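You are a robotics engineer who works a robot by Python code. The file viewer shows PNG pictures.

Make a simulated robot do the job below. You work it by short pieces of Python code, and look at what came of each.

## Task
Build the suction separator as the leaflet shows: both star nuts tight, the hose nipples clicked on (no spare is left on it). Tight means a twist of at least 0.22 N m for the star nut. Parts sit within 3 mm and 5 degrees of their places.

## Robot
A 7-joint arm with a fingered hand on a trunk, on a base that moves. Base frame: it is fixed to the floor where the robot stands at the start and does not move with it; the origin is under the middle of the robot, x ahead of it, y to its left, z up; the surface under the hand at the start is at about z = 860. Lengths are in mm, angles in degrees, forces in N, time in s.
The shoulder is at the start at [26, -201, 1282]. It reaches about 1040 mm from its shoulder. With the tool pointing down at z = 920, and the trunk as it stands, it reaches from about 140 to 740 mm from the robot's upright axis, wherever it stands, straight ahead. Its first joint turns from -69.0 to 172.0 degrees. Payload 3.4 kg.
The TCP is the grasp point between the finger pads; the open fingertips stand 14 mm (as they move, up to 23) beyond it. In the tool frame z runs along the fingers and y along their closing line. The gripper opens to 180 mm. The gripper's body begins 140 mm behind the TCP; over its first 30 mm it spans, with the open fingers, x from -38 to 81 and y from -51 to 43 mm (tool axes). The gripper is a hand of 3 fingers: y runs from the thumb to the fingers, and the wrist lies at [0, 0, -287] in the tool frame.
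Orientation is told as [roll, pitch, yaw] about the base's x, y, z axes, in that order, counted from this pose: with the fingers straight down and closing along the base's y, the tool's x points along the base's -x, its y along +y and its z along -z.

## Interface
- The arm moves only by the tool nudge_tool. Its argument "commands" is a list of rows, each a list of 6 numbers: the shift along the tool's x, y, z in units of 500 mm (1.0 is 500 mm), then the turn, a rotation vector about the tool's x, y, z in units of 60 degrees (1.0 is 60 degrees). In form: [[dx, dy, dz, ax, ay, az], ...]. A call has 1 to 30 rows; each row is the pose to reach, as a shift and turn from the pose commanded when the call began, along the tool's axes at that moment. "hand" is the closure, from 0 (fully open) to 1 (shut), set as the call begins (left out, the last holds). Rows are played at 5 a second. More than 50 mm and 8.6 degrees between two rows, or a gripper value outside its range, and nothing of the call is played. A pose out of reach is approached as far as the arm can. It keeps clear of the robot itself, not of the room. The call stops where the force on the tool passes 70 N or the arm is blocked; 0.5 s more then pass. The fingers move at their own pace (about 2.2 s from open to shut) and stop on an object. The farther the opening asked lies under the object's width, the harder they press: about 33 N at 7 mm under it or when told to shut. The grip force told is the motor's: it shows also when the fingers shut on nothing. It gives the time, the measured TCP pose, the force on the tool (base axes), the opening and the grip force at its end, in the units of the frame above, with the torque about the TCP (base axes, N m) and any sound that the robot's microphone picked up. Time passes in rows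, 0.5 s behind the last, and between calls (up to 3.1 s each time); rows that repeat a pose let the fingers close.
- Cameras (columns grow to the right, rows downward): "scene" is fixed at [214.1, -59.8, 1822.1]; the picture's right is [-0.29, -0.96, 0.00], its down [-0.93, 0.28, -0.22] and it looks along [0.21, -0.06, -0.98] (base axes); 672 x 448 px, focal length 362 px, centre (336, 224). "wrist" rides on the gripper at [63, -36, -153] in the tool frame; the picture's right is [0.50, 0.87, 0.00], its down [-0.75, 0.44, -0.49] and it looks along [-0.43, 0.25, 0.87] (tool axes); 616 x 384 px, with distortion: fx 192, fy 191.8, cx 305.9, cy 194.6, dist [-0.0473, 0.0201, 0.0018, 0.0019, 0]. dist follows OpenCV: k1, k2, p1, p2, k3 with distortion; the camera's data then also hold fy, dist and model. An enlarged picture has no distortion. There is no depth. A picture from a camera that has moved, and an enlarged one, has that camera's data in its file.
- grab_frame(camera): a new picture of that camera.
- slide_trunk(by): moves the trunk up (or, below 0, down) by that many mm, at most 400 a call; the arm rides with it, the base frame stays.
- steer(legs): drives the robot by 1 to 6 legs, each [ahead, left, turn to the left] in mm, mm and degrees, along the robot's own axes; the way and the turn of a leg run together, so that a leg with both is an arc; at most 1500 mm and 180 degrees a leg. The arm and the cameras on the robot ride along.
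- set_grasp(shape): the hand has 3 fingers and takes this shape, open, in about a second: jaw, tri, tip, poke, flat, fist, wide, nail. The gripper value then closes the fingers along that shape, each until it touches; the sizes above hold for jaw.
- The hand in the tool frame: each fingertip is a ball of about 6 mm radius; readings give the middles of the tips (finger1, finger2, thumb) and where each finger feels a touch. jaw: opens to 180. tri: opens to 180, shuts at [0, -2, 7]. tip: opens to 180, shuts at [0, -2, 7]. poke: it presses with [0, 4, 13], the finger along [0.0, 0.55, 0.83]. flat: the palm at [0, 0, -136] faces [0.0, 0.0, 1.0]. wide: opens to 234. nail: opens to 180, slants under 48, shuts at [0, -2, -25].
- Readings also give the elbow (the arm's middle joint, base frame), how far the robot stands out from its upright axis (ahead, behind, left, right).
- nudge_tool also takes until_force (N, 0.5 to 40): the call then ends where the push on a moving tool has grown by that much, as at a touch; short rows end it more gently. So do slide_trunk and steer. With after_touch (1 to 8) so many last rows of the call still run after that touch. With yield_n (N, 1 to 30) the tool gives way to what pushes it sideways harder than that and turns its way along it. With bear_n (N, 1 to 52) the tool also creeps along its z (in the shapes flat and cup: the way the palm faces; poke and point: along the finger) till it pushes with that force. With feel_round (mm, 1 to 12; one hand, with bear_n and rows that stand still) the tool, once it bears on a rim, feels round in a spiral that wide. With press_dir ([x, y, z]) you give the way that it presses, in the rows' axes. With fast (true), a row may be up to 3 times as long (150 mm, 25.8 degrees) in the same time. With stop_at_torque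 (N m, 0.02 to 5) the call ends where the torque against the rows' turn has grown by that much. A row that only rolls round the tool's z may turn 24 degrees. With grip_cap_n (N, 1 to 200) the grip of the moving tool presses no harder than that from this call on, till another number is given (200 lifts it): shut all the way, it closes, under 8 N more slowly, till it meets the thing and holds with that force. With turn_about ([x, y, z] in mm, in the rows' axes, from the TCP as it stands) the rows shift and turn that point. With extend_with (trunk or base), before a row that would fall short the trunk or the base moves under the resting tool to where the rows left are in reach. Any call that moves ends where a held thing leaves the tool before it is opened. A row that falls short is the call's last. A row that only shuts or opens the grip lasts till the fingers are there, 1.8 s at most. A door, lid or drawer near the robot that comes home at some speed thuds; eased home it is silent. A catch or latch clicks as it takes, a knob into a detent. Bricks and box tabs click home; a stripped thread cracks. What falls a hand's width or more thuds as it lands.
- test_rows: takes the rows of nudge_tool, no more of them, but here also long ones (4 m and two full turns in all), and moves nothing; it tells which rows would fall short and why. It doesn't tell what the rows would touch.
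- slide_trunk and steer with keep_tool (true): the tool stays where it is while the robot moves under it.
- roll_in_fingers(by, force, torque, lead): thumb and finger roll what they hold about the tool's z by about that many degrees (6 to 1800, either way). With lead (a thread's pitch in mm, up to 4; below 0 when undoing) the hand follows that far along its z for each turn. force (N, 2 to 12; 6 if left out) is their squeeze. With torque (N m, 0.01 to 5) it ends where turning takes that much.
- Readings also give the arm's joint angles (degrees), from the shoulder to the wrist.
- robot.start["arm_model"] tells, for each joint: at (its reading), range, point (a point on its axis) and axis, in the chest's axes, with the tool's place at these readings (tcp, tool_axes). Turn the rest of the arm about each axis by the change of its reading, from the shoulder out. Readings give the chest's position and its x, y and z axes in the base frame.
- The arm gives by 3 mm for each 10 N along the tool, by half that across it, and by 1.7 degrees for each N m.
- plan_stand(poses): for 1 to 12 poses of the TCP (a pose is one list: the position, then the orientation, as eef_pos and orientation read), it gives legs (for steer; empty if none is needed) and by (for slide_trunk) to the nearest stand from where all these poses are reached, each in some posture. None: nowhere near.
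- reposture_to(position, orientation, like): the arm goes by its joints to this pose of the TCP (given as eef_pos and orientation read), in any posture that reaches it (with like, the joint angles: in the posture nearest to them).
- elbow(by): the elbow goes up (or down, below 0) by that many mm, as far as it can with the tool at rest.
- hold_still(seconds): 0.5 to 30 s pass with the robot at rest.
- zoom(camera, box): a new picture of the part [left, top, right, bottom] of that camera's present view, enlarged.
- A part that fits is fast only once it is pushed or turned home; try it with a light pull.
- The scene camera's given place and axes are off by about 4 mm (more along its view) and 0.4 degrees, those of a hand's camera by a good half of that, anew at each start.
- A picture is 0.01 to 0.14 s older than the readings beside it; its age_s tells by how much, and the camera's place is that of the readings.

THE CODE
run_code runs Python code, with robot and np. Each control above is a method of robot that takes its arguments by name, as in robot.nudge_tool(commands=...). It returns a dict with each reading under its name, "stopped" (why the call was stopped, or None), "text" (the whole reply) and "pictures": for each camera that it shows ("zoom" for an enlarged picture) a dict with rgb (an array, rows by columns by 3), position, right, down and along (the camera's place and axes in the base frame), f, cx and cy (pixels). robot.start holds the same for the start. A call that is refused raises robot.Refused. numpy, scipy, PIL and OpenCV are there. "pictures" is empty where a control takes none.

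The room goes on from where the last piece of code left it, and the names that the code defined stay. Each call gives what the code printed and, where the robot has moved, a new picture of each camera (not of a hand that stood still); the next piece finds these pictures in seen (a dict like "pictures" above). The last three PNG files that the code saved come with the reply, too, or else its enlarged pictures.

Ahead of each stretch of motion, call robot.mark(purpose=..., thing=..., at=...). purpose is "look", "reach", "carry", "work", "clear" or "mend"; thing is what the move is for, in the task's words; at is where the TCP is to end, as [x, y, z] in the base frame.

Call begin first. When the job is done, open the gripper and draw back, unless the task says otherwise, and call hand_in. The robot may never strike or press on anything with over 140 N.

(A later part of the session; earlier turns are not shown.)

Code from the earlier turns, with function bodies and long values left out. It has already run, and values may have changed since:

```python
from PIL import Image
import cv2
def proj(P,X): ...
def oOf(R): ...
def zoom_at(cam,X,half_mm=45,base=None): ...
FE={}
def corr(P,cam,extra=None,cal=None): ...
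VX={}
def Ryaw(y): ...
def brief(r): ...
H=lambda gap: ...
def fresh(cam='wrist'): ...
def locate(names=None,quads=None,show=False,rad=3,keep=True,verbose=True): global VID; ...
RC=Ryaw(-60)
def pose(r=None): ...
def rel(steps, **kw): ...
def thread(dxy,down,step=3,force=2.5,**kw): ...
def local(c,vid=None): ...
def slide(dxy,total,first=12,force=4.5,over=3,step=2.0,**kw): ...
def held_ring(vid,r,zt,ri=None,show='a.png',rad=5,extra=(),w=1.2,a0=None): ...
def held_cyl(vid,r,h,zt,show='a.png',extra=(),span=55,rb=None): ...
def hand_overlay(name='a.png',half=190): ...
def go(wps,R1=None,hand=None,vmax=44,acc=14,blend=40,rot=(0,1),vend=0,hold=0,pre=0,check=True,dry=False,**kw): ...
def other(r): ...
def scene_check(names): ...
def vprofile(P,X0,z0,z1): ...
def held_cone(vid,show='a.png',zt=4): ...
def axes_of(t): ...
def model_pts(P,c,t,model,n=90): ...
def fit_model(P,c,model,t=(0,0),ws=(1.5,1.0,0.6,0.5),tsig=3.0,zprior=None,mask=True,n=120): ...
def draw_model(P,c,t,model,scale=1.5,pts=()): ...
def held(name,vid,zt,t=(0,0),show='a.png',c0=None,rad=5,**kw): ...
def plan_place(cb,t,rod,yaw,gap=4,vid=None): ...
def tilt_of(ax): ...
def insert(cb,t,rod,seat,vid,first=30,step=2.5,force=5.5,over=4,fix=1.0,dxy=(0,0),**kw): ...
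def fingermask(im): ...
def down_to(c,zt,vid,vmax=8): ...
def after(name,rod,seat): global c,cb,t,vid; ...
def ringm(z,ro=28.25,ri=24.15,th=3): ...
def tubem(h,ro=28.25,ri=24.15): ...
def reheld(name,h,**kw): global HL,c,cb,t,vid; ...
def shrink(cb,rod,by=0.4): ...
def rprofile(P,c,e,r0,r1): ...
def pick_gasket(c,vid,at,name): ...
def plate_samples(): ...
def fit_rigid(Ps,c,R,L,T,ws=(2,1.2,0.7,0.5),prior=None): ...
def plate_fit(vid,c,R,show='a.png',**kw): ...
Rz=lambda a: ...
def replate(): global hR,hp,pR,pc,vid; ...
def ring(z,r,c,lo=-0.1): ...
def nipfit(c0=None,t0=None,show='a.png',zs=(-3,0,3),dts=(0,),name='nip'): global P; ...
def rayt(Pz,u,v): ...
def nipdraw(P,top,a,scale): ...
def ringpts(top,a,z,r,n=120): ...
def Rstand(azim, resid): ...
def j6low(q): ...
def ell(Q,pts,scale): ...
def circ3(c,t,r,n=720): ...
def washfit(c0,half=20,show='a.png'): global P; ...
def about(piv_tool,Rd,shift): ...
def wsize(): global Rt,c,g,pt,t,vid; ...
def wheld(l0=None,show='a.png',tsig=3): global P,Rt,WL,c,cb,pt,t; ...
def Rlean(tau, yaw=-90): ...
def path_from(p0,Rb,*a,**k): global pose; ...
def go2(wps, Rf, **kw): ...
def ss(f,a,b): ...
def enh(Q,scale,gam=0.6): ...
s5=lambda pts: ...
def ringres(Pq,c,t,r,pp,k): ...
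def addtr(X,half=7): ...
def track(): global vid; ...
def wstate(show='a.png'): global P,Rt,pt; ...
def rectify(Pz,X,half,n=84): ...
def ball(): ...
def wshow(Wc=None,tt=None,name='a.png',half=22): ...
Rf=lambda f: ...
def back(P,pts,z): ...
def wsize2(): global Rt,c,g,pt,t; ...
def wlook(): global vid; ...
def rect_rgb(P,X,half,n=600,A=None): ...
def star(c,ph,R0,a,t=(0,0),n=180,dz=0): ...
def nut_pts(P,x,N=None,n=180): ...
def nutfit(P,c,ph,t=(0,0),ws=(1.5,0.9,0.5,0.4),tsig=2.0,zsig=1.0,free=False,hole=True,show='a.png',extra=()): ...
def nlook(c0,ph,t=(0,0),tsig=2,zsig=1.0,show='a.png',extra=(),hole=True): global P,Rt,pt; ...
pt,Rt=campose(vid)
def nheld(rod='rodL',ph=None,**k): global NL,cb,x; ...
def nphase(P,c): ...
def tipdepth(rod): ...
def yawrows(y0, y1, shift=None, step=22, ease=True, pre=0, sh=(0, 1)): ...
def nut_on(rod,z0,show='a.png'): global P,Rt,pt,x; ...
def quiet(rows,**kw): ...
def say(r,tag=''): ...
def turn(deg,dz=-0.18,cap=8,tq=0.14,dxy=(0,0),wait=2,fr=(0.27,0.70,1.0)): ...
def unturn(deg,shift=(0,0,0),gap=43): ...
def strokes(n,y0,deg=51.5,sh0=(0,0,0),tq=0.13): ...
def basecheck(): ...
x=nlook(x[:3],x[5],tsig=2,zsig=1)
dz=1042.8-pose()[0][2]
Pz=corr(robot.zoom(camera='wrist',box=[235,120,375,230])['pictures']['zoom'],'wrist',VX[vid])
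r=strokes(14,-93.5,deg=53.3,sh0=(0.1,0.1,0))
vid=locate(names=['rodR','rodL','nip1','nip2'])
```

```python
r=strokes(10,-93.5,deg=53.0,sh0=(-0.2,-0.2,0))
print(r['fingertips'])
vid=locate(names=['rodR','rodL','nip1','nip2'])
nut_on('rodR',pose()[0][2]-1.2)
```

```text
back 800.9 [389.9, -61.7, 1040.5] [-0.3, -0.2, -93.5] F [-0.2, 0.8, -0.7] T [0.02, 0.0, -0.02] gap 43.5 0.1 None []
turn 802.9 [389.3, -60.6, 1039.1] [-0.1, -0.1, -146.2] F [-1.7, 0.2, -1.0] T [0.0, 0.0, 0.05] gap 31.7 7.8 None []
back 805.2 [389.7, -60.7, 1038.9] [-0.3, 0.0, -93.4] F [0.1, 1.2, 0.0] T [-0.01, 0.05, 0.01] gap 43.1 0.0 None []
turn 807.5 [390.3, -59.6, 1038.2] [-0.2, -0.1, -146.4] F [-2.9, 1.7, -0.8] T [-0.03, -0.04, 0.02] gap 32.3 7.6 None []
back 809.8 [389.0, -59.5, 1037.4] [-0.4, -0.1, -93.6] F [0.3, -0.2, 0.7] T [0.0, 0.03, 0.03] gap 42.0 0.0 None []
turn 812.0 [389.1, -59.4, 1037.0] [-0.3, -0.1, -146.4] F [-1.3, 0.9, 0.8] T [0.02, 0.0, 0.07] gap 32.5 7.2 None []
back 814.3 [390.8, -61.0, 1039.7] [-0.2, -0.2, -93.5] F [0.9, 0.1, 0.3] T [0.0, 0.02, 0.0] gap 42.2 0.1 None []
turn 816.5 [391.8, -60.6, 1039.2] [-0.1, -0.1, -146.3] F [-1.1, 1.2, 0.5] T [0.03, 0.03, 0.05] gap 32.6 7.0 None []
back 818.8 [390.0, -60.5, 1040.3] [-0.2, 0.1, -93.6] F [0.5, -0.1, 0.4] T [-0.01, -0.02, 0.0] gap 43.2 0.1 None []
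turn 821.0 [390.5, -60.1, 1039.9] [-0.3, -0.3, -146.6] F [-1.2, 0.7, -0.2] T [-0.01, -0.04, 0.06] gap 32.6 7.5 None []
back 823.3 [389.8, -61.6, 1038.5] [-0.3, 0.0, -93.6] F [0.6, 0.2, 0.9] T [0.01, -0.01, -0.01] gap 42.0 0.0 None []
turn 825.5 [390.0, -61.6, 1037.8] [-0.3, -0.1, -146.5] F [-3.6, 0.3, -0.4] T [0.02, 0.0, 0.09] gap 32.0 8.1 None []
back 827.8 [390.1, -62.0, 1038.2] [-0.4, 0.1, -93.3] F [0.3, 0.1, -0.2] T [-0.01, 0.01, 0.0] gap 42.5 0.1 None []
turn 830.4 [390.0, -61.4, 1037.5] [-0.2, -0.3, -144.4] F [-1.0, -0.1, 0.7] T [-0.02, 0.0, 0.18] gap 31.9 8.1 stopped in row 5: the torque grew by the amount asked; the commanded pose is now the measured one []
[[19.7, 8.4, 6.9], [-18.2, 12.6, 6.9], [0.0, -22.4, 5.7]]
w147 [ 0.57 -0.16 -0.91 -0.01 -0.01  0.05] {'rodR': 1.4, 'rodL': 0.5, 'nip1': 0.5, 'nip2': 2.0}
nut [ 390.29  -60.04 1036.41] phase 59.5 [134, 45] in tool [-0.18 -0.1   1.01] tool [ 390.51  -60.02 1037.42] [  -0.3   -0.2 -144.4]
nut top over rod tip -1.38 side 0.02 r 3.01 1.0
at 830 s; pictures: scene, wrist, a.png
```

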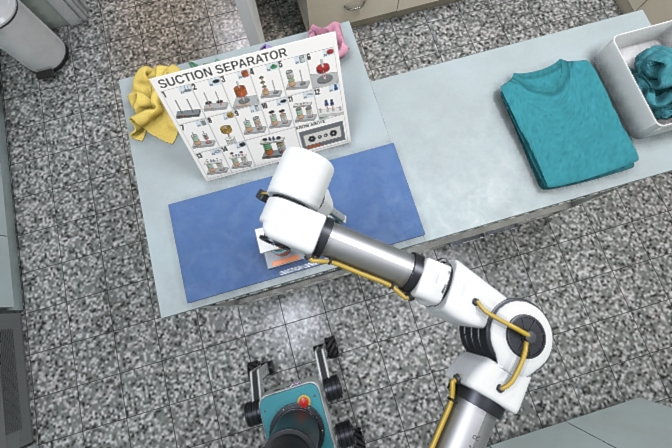

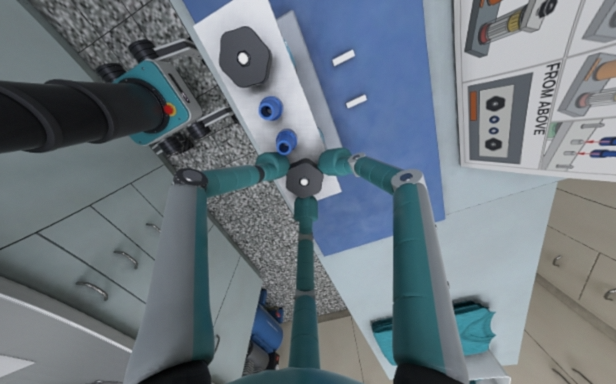

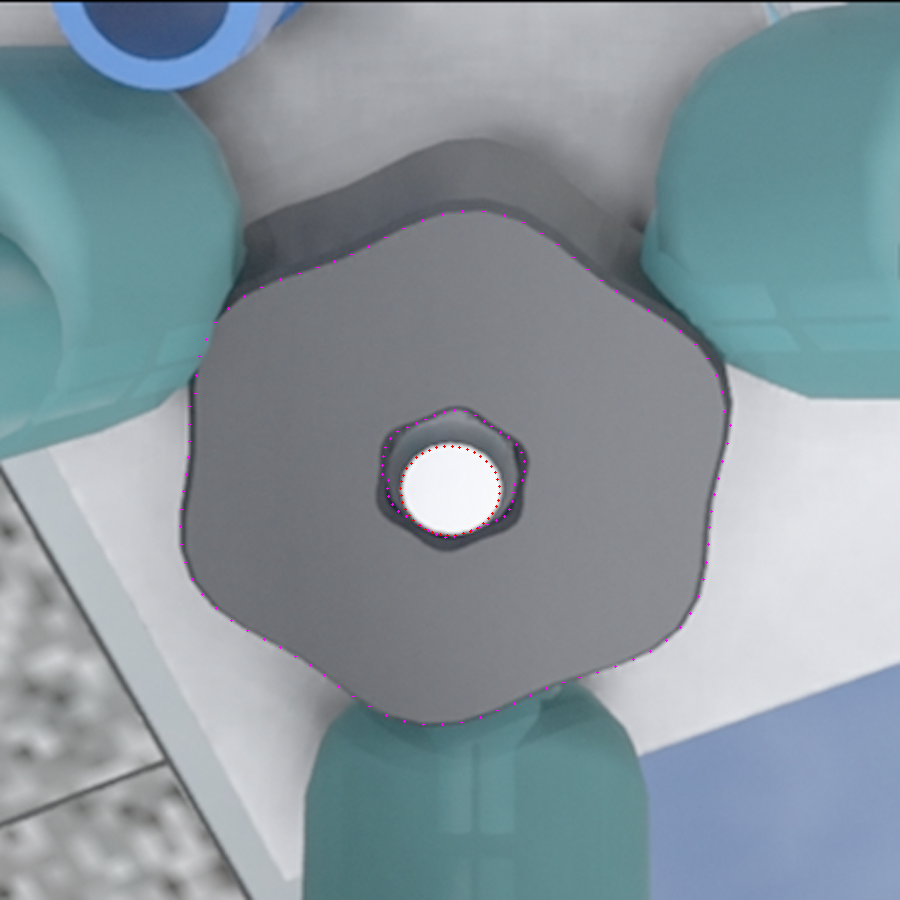

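```python
unturn(-93.5-oOf(RC)[2],(-0.1,0,0))
r=turn(52.5,dz=-0.14,cap=13,tq=0.33,fr=np.arange(1,10)/9)
print(r['fingertips'],r.get('touch'))
vid=locate(names=['rodR','rodL','nip1','nip2'])
nut_on('rodR',pose()[0][2]-1.0)
Ps=corr(zoom_at('scene',np.array([370,0,892.]),90,base=fresh('scene')),'scene');im=enh(Ps,1.5,0.8)
for i in range(4):
    u,v=proj(Ps,FE[f'lab{i}'][0]);cv2.drawMarker(im,(int((u+.5)*1.5),int((v+.5)*1.5)),(255,0,255),cv2.MARKER_CROSS,10,1)
Image.fromarray(im).save('b.png')
```

```text
back 832.6 [389.6, -61.4, 1038.3] [-0.3, -0.1, -94.0] F [-0.8, -0.1, -0.4] T [-0.02, 0.0, 0.01] gap 44.4 0.1 None []
turn 838.1 [387.7, -58.1, 1037.5] [-0.3, -0.1, -142.7] F [-1.7, 1.4, 1.4] T [-0.01, -0.02, 0.26] gap 32.7 13.3 stopped in row 11: the torque grew by the amount asked; the commanded pose is now the measured one []
[[19.8, 8.3, 7.0], [-17.5, 10.2, 6.8], [0.3, -18.8, 6.5]] [[17.5, 8.7, 7.0], [-14.9, 9.8, 6.9], [-0.1, -14.5, 6.2]]
w148 [-0.11 -0.29  0.35 -0.04 -0.03  0.03] {'rodR': 1.2, 'rodL': 0.7, 'nip1': 0.4, 'nip2': 1.5}
nut [ 390.26  -59.97 1036.52] phase 29.7 [127, 44] in tool [-0.13  2.31  0.71] tool [ 388.96  -58.06 1037.24] [-3.000e-01 -1.000e-01 -1.426e+02]
nut top over rod tip -1.45 side 0.01 r 3.01 1.0
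at 838 s; pictures: scene, wrist, a.png, b.png
```

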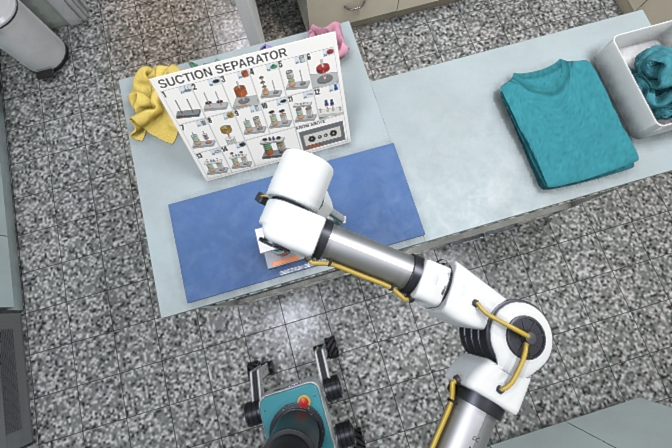

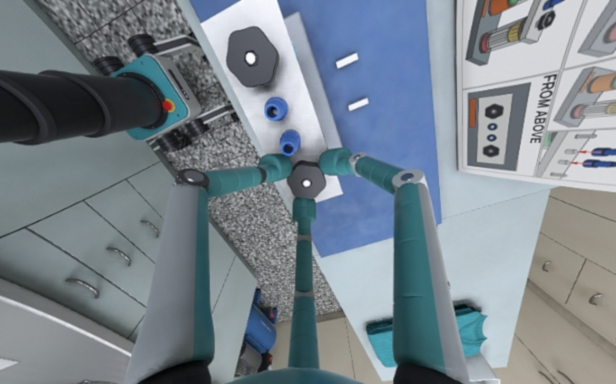

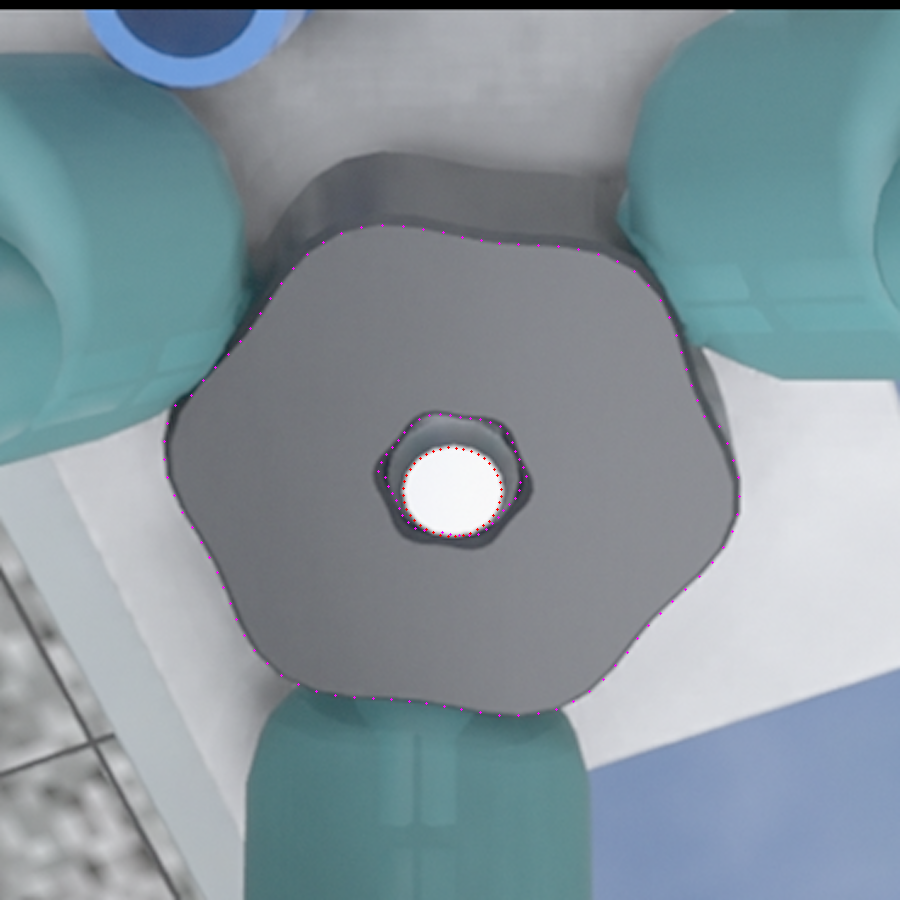

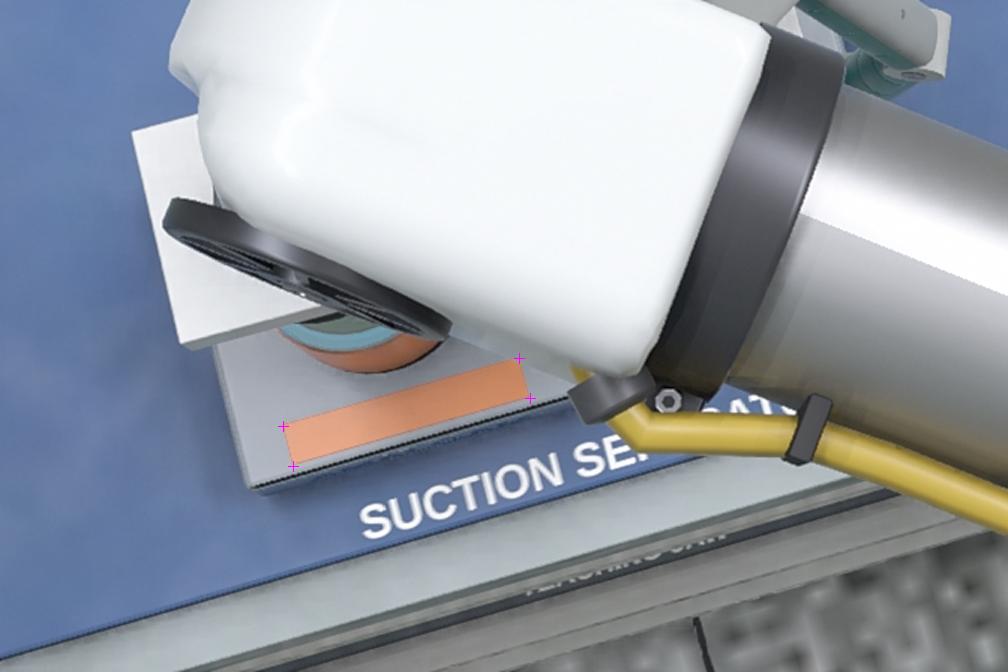

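```python
d=np.r_[(x[:2]-pt[:2])*0.9,0]
unturn(-101-oOf(RC)[2],d,gap=45)
r=turn(36,dz=-0.06,cap=14,tq=0.36,fr=np.arange(1,8)/7)
print(r['fingertips'],r.get('touch'))
vid=locate(names=['rodR','rodL','nip1','nip2'])
nut_on('rodR',1036.4)
```

```text
back 840.4 [390.4, -61.2, 1037.2] [-0.3, 0.1, -101.1] F [0.6, 0.0, 0.3] T [0.01, -0.01, 0.0] gap 46.7 0.0 None []
turn 843.5 [389.4, -62.0, 1035.7] [-0.1, 0.1, -122.4] F [-1.4, -0.7, 0.3] T [0.05, -0.04, 0.35] gap 32.3 14.5 stopped in row 7: the torque grew by the amount asked; the commanded pose is now the measured one []
[[20.1, 9.8, 7.1], [-15.3, 11.8, 5.5], [0.6, -20.8, 5.7]] [[17.4, 8.3, 7.5], [-12.6, 9.4, 5.9], [0.8, -17.5, 5.7]]
w149 [-0.49 -0.29  0.19 -0.03 -0.05 -0.01] {'rodR': 1.1, 'rodL': 1.0, 'nip1': 0.6, 'nip2': 1.5}
nut [ 390.32  -59.99 1036.58] phase 23.5 [133, 53] in tool [ 1.22  0.12 -0.07] tool [ 389.56  -60.96 1036.5 ] [-3.000e-01  1.000e-01 -1.224e+02]
nut top over rod tip -1.44 side 0.01 r 3.02 1.0
at 843 s; pictures: scene, wrist, a.png
```

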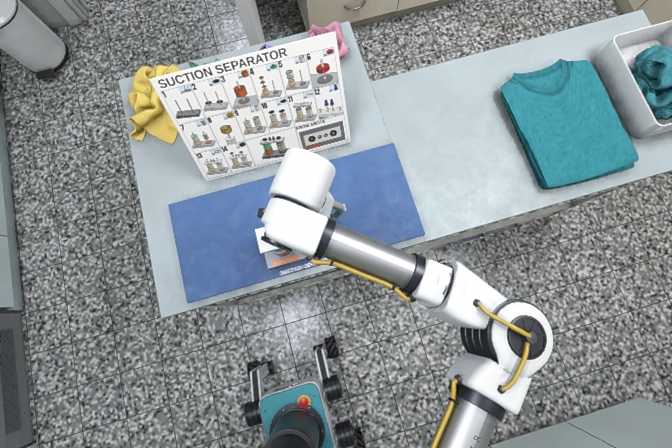

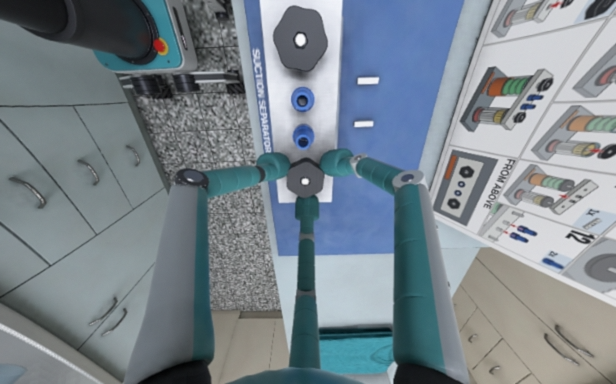

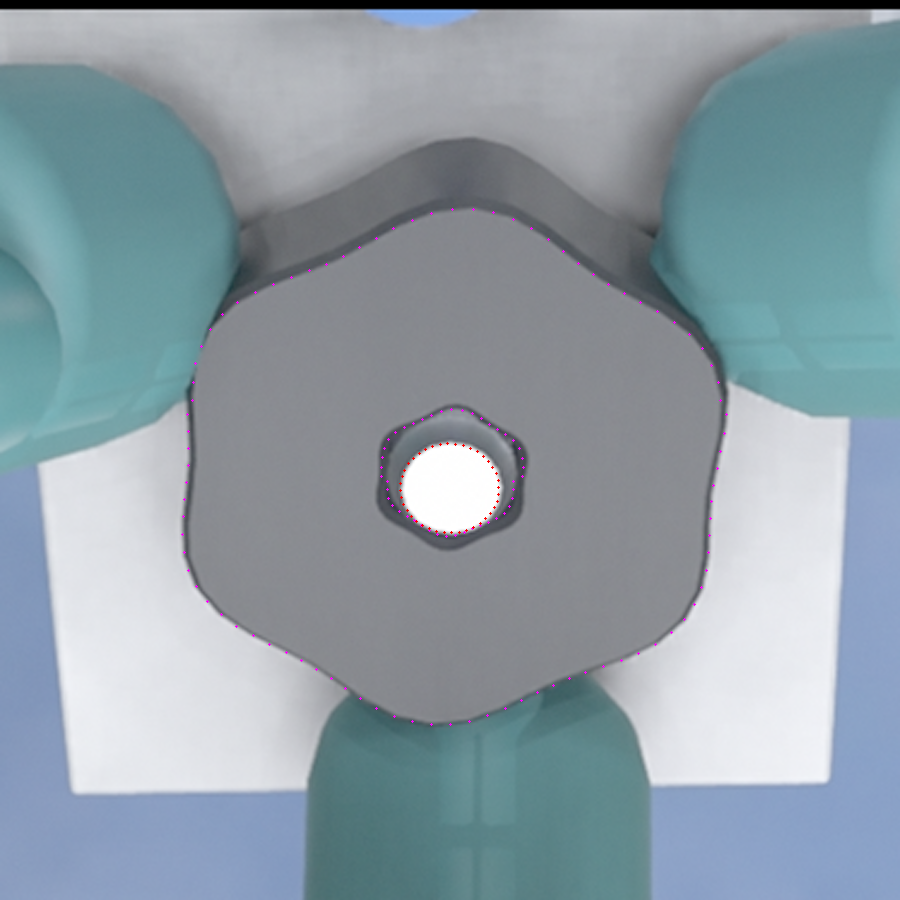

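```python
robot.mark(purpose='clear',thing='star nut',at=[210,-130,1120])
p0,_=pose()
r=go([np.r_[p0[:2]+[0.6,0.8],1078.]],None,hand=H(48),pre=2,check=False)
print([l for l in r['text'].split('\n') if 'sound' in l or 'touch' in l])
wps=[np.array([370,-68,1105.]),np.array([210,-130,1120.])]
go(wps,Ryaw(-85),blend=20,dry=True)
r=go(wps,Ryaw(-85),blend=20,hand=0.0)
print([l for l in r['text'].split('\n') if 'sound' in l or 'touch' in l])
Ps=corr(zoom_at('scene',np.array([391,-9,980.]),85,base=fresh('scene')),'scene');Image.fromarray(enh(Ps,1.8,0.85)).save('a.png')
Pw=corr(zoom_at('wrist',np.array([391,-9,955.]),125,base=corr(fresh(),'wrist')),'wrist');Image.fromarray(enh(Pw,2,0.75)).save('b.png')
Pm=robot.zoom(camera='scene',box=[150,125,440,318])['pictures']['zoom'];Image.fromarray(enh(Pm,1.8,0.9)).save('c.png')
```

```text
846.0 | [390.2, -60.8, 1076.2] | [-0.1, 0.1, -122.8] | [0.5, 0.5, -1.1] | [-0.02, -0.01, -0.01] | 48.4 | 0.0 | [[26.0, 15.1, 8.4], [-25.9, 15.6, 7.7], [0.0, -30.4, 6.3]] | [83.7, 52.4, -71.7, 106.0, 89.3, -103.5, 85.7] | [98.0, -275.3, 1283.4]
   > joints allow a turn about the tool's z of: [80.0, -250.0]
[]
8 every row is in reach
fingertips at the last pose, as now bent (base frame): [[222.0, -101.0, 1114.0], [228.0, -152.0, 1114.0], [180.0, -130.0, 1115.0]]
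848.1 | [210.2, -128.0, 1120.1] | [-0.1, -0.1, -85.5] | [-0.1, 0.4, -0.5] | [0.0, -0.02, 0.02] | 179.3 | 0.0 | [[82.8, 48.0, 7.7], [-83.3, 48.7, 6.8], [-0.2, -96.3, 6.4]] | [83.1, 78.8, -61.9, 135.2, 103.7, -105.7, 53.5] | [-56.0, -357.1, 1307.3]
   > joints allow a turn about the tool's z of: [120.0, -220.0]
[]
at 848 s; pictures: scene, wrist, a.png, b.png, c.png
```

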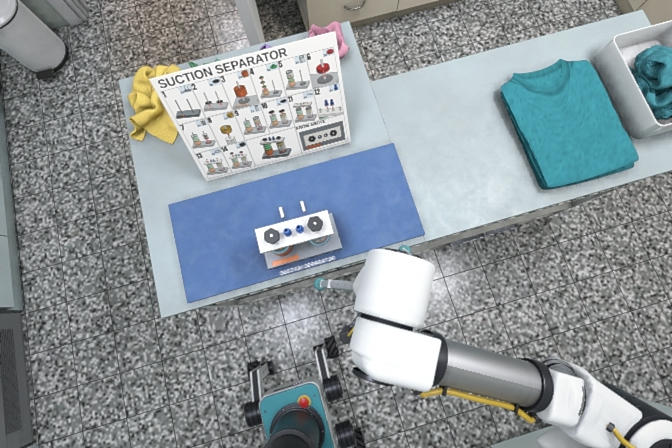

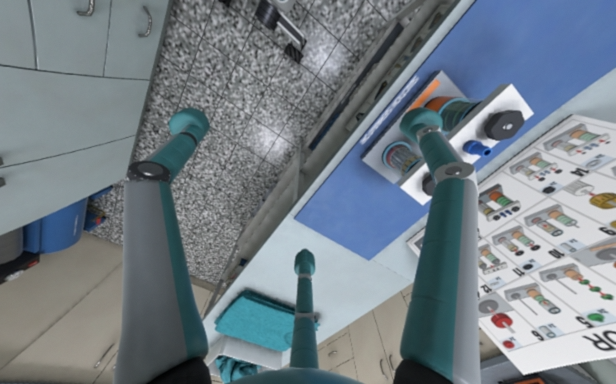

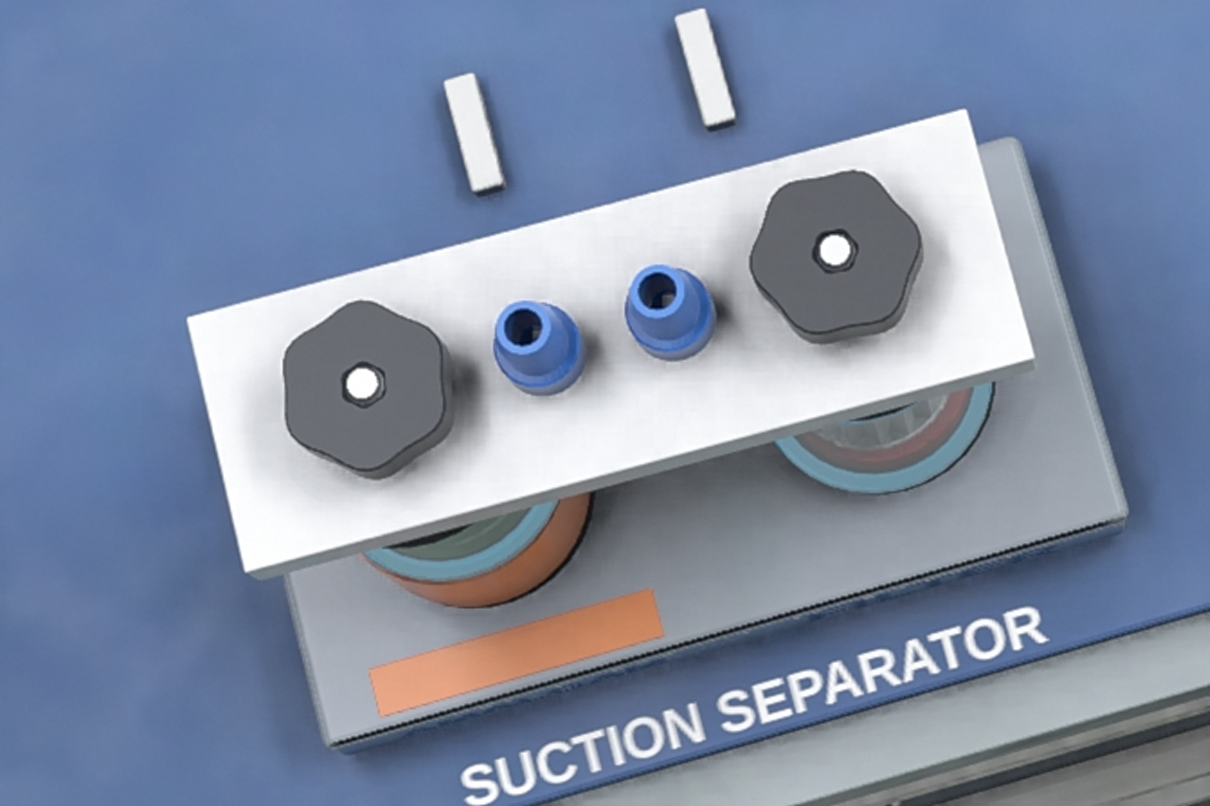

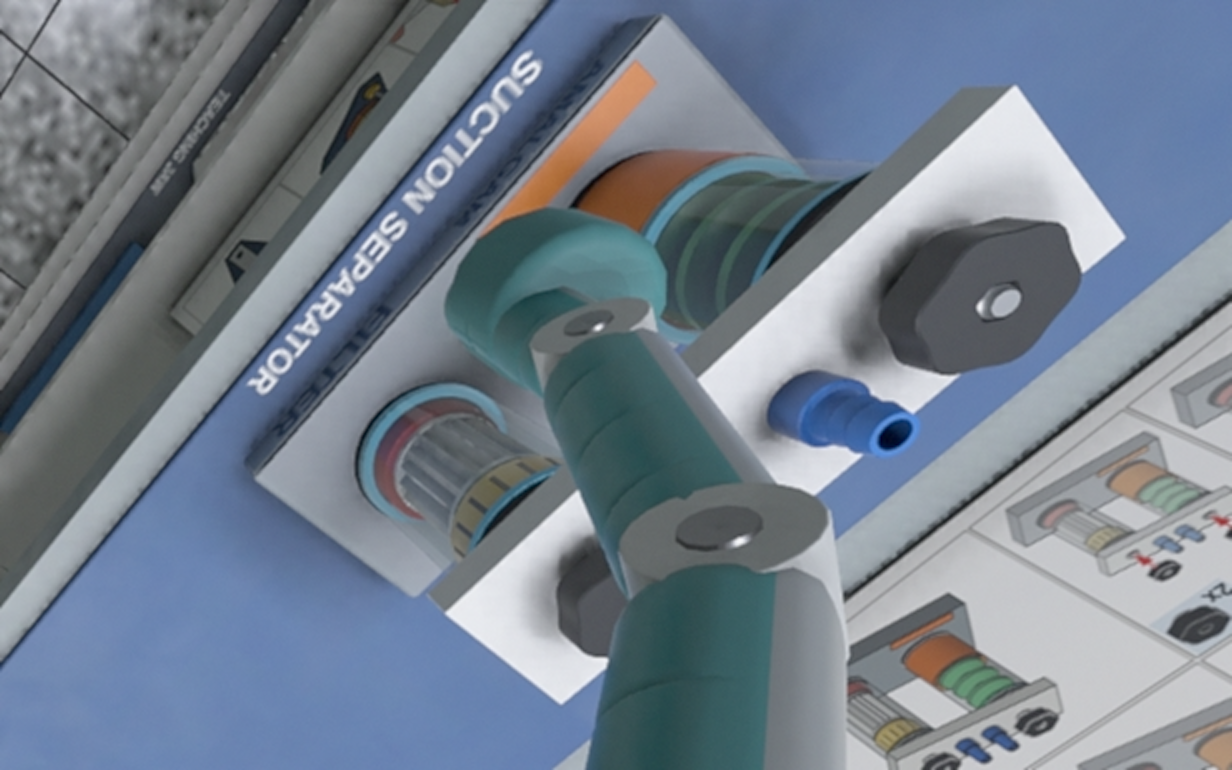

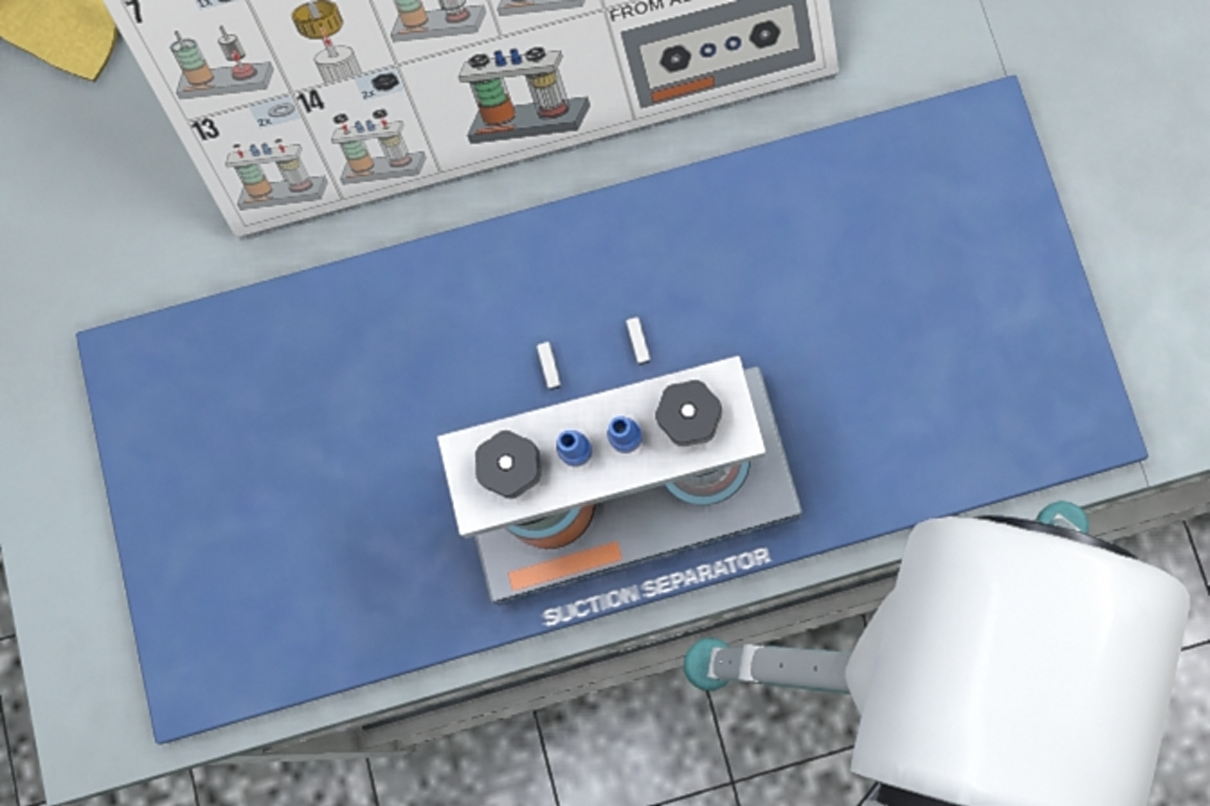

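```python
base=corr(fresh('scene'),'scene')
for rod,ph in (('rodL',47.4),('rodR',23.5)):
    c0=np.r_[FE[rod][0][:2],1036.3];Pq=corr(zoom_at('scene',c0,25,base=base),'scene')
    xx,info,_=nutfit(Pq,c0,ph,tsig=0.3,zsig=0.3,hole=False,show=None);print(rod,xx.round(2),info,'phase at tightening',ph)
_=scene_check(['rodL','rodR','nip1','nip2'])
a=np.asarray(robot.start['pictures']['scene']['rgb']).astype(np.uint8);b=np.asarray(base['rgb']).astype(np.uint8)
Image.fromarray(cv2.resize(np.vstack([a,b]),None,fx=1.5,fy=1.5,interpolation=cv2.INTER_CUBIC)).save('a.png')
```

```text
rodL [ 3.91690e+02  4.03400e+01  1.03612e+03 -2.30000e-01  3.90000e-01
  4.86100e+01] [154, 0] phase at tightening 47.4
rodR [ 3.9094e+02 -5.9780e+01  1.0361e+03  5.0000e-02  4.3000e-01  2.4900e+01] [145, 0] phase at tightening 23.5
scene rodL [0.51 0.13 0.  ] 3.13 1.0
scene rodR [0.5  0.09 0.  ] 3.07 1.0
scene nip1 [0.32 0.08 0.  ] 3.84 1.0
scene nip2 [0.21 0.04 0.  ] 3.82 1.0
at 848 s; pictures: a.png
```

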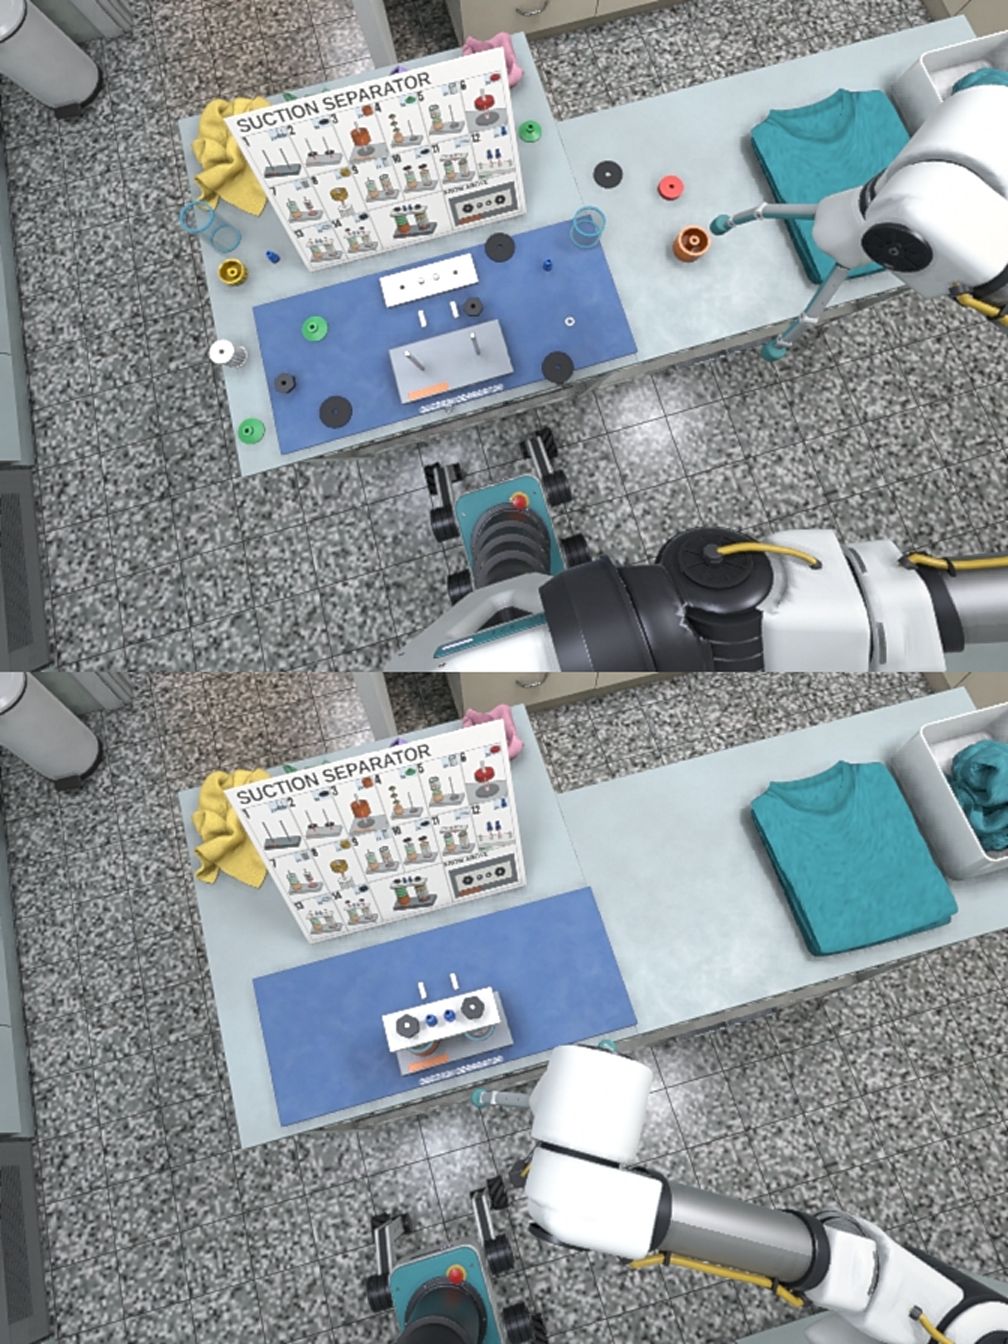

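Request:
hand_in()

```text
Handed in.
```

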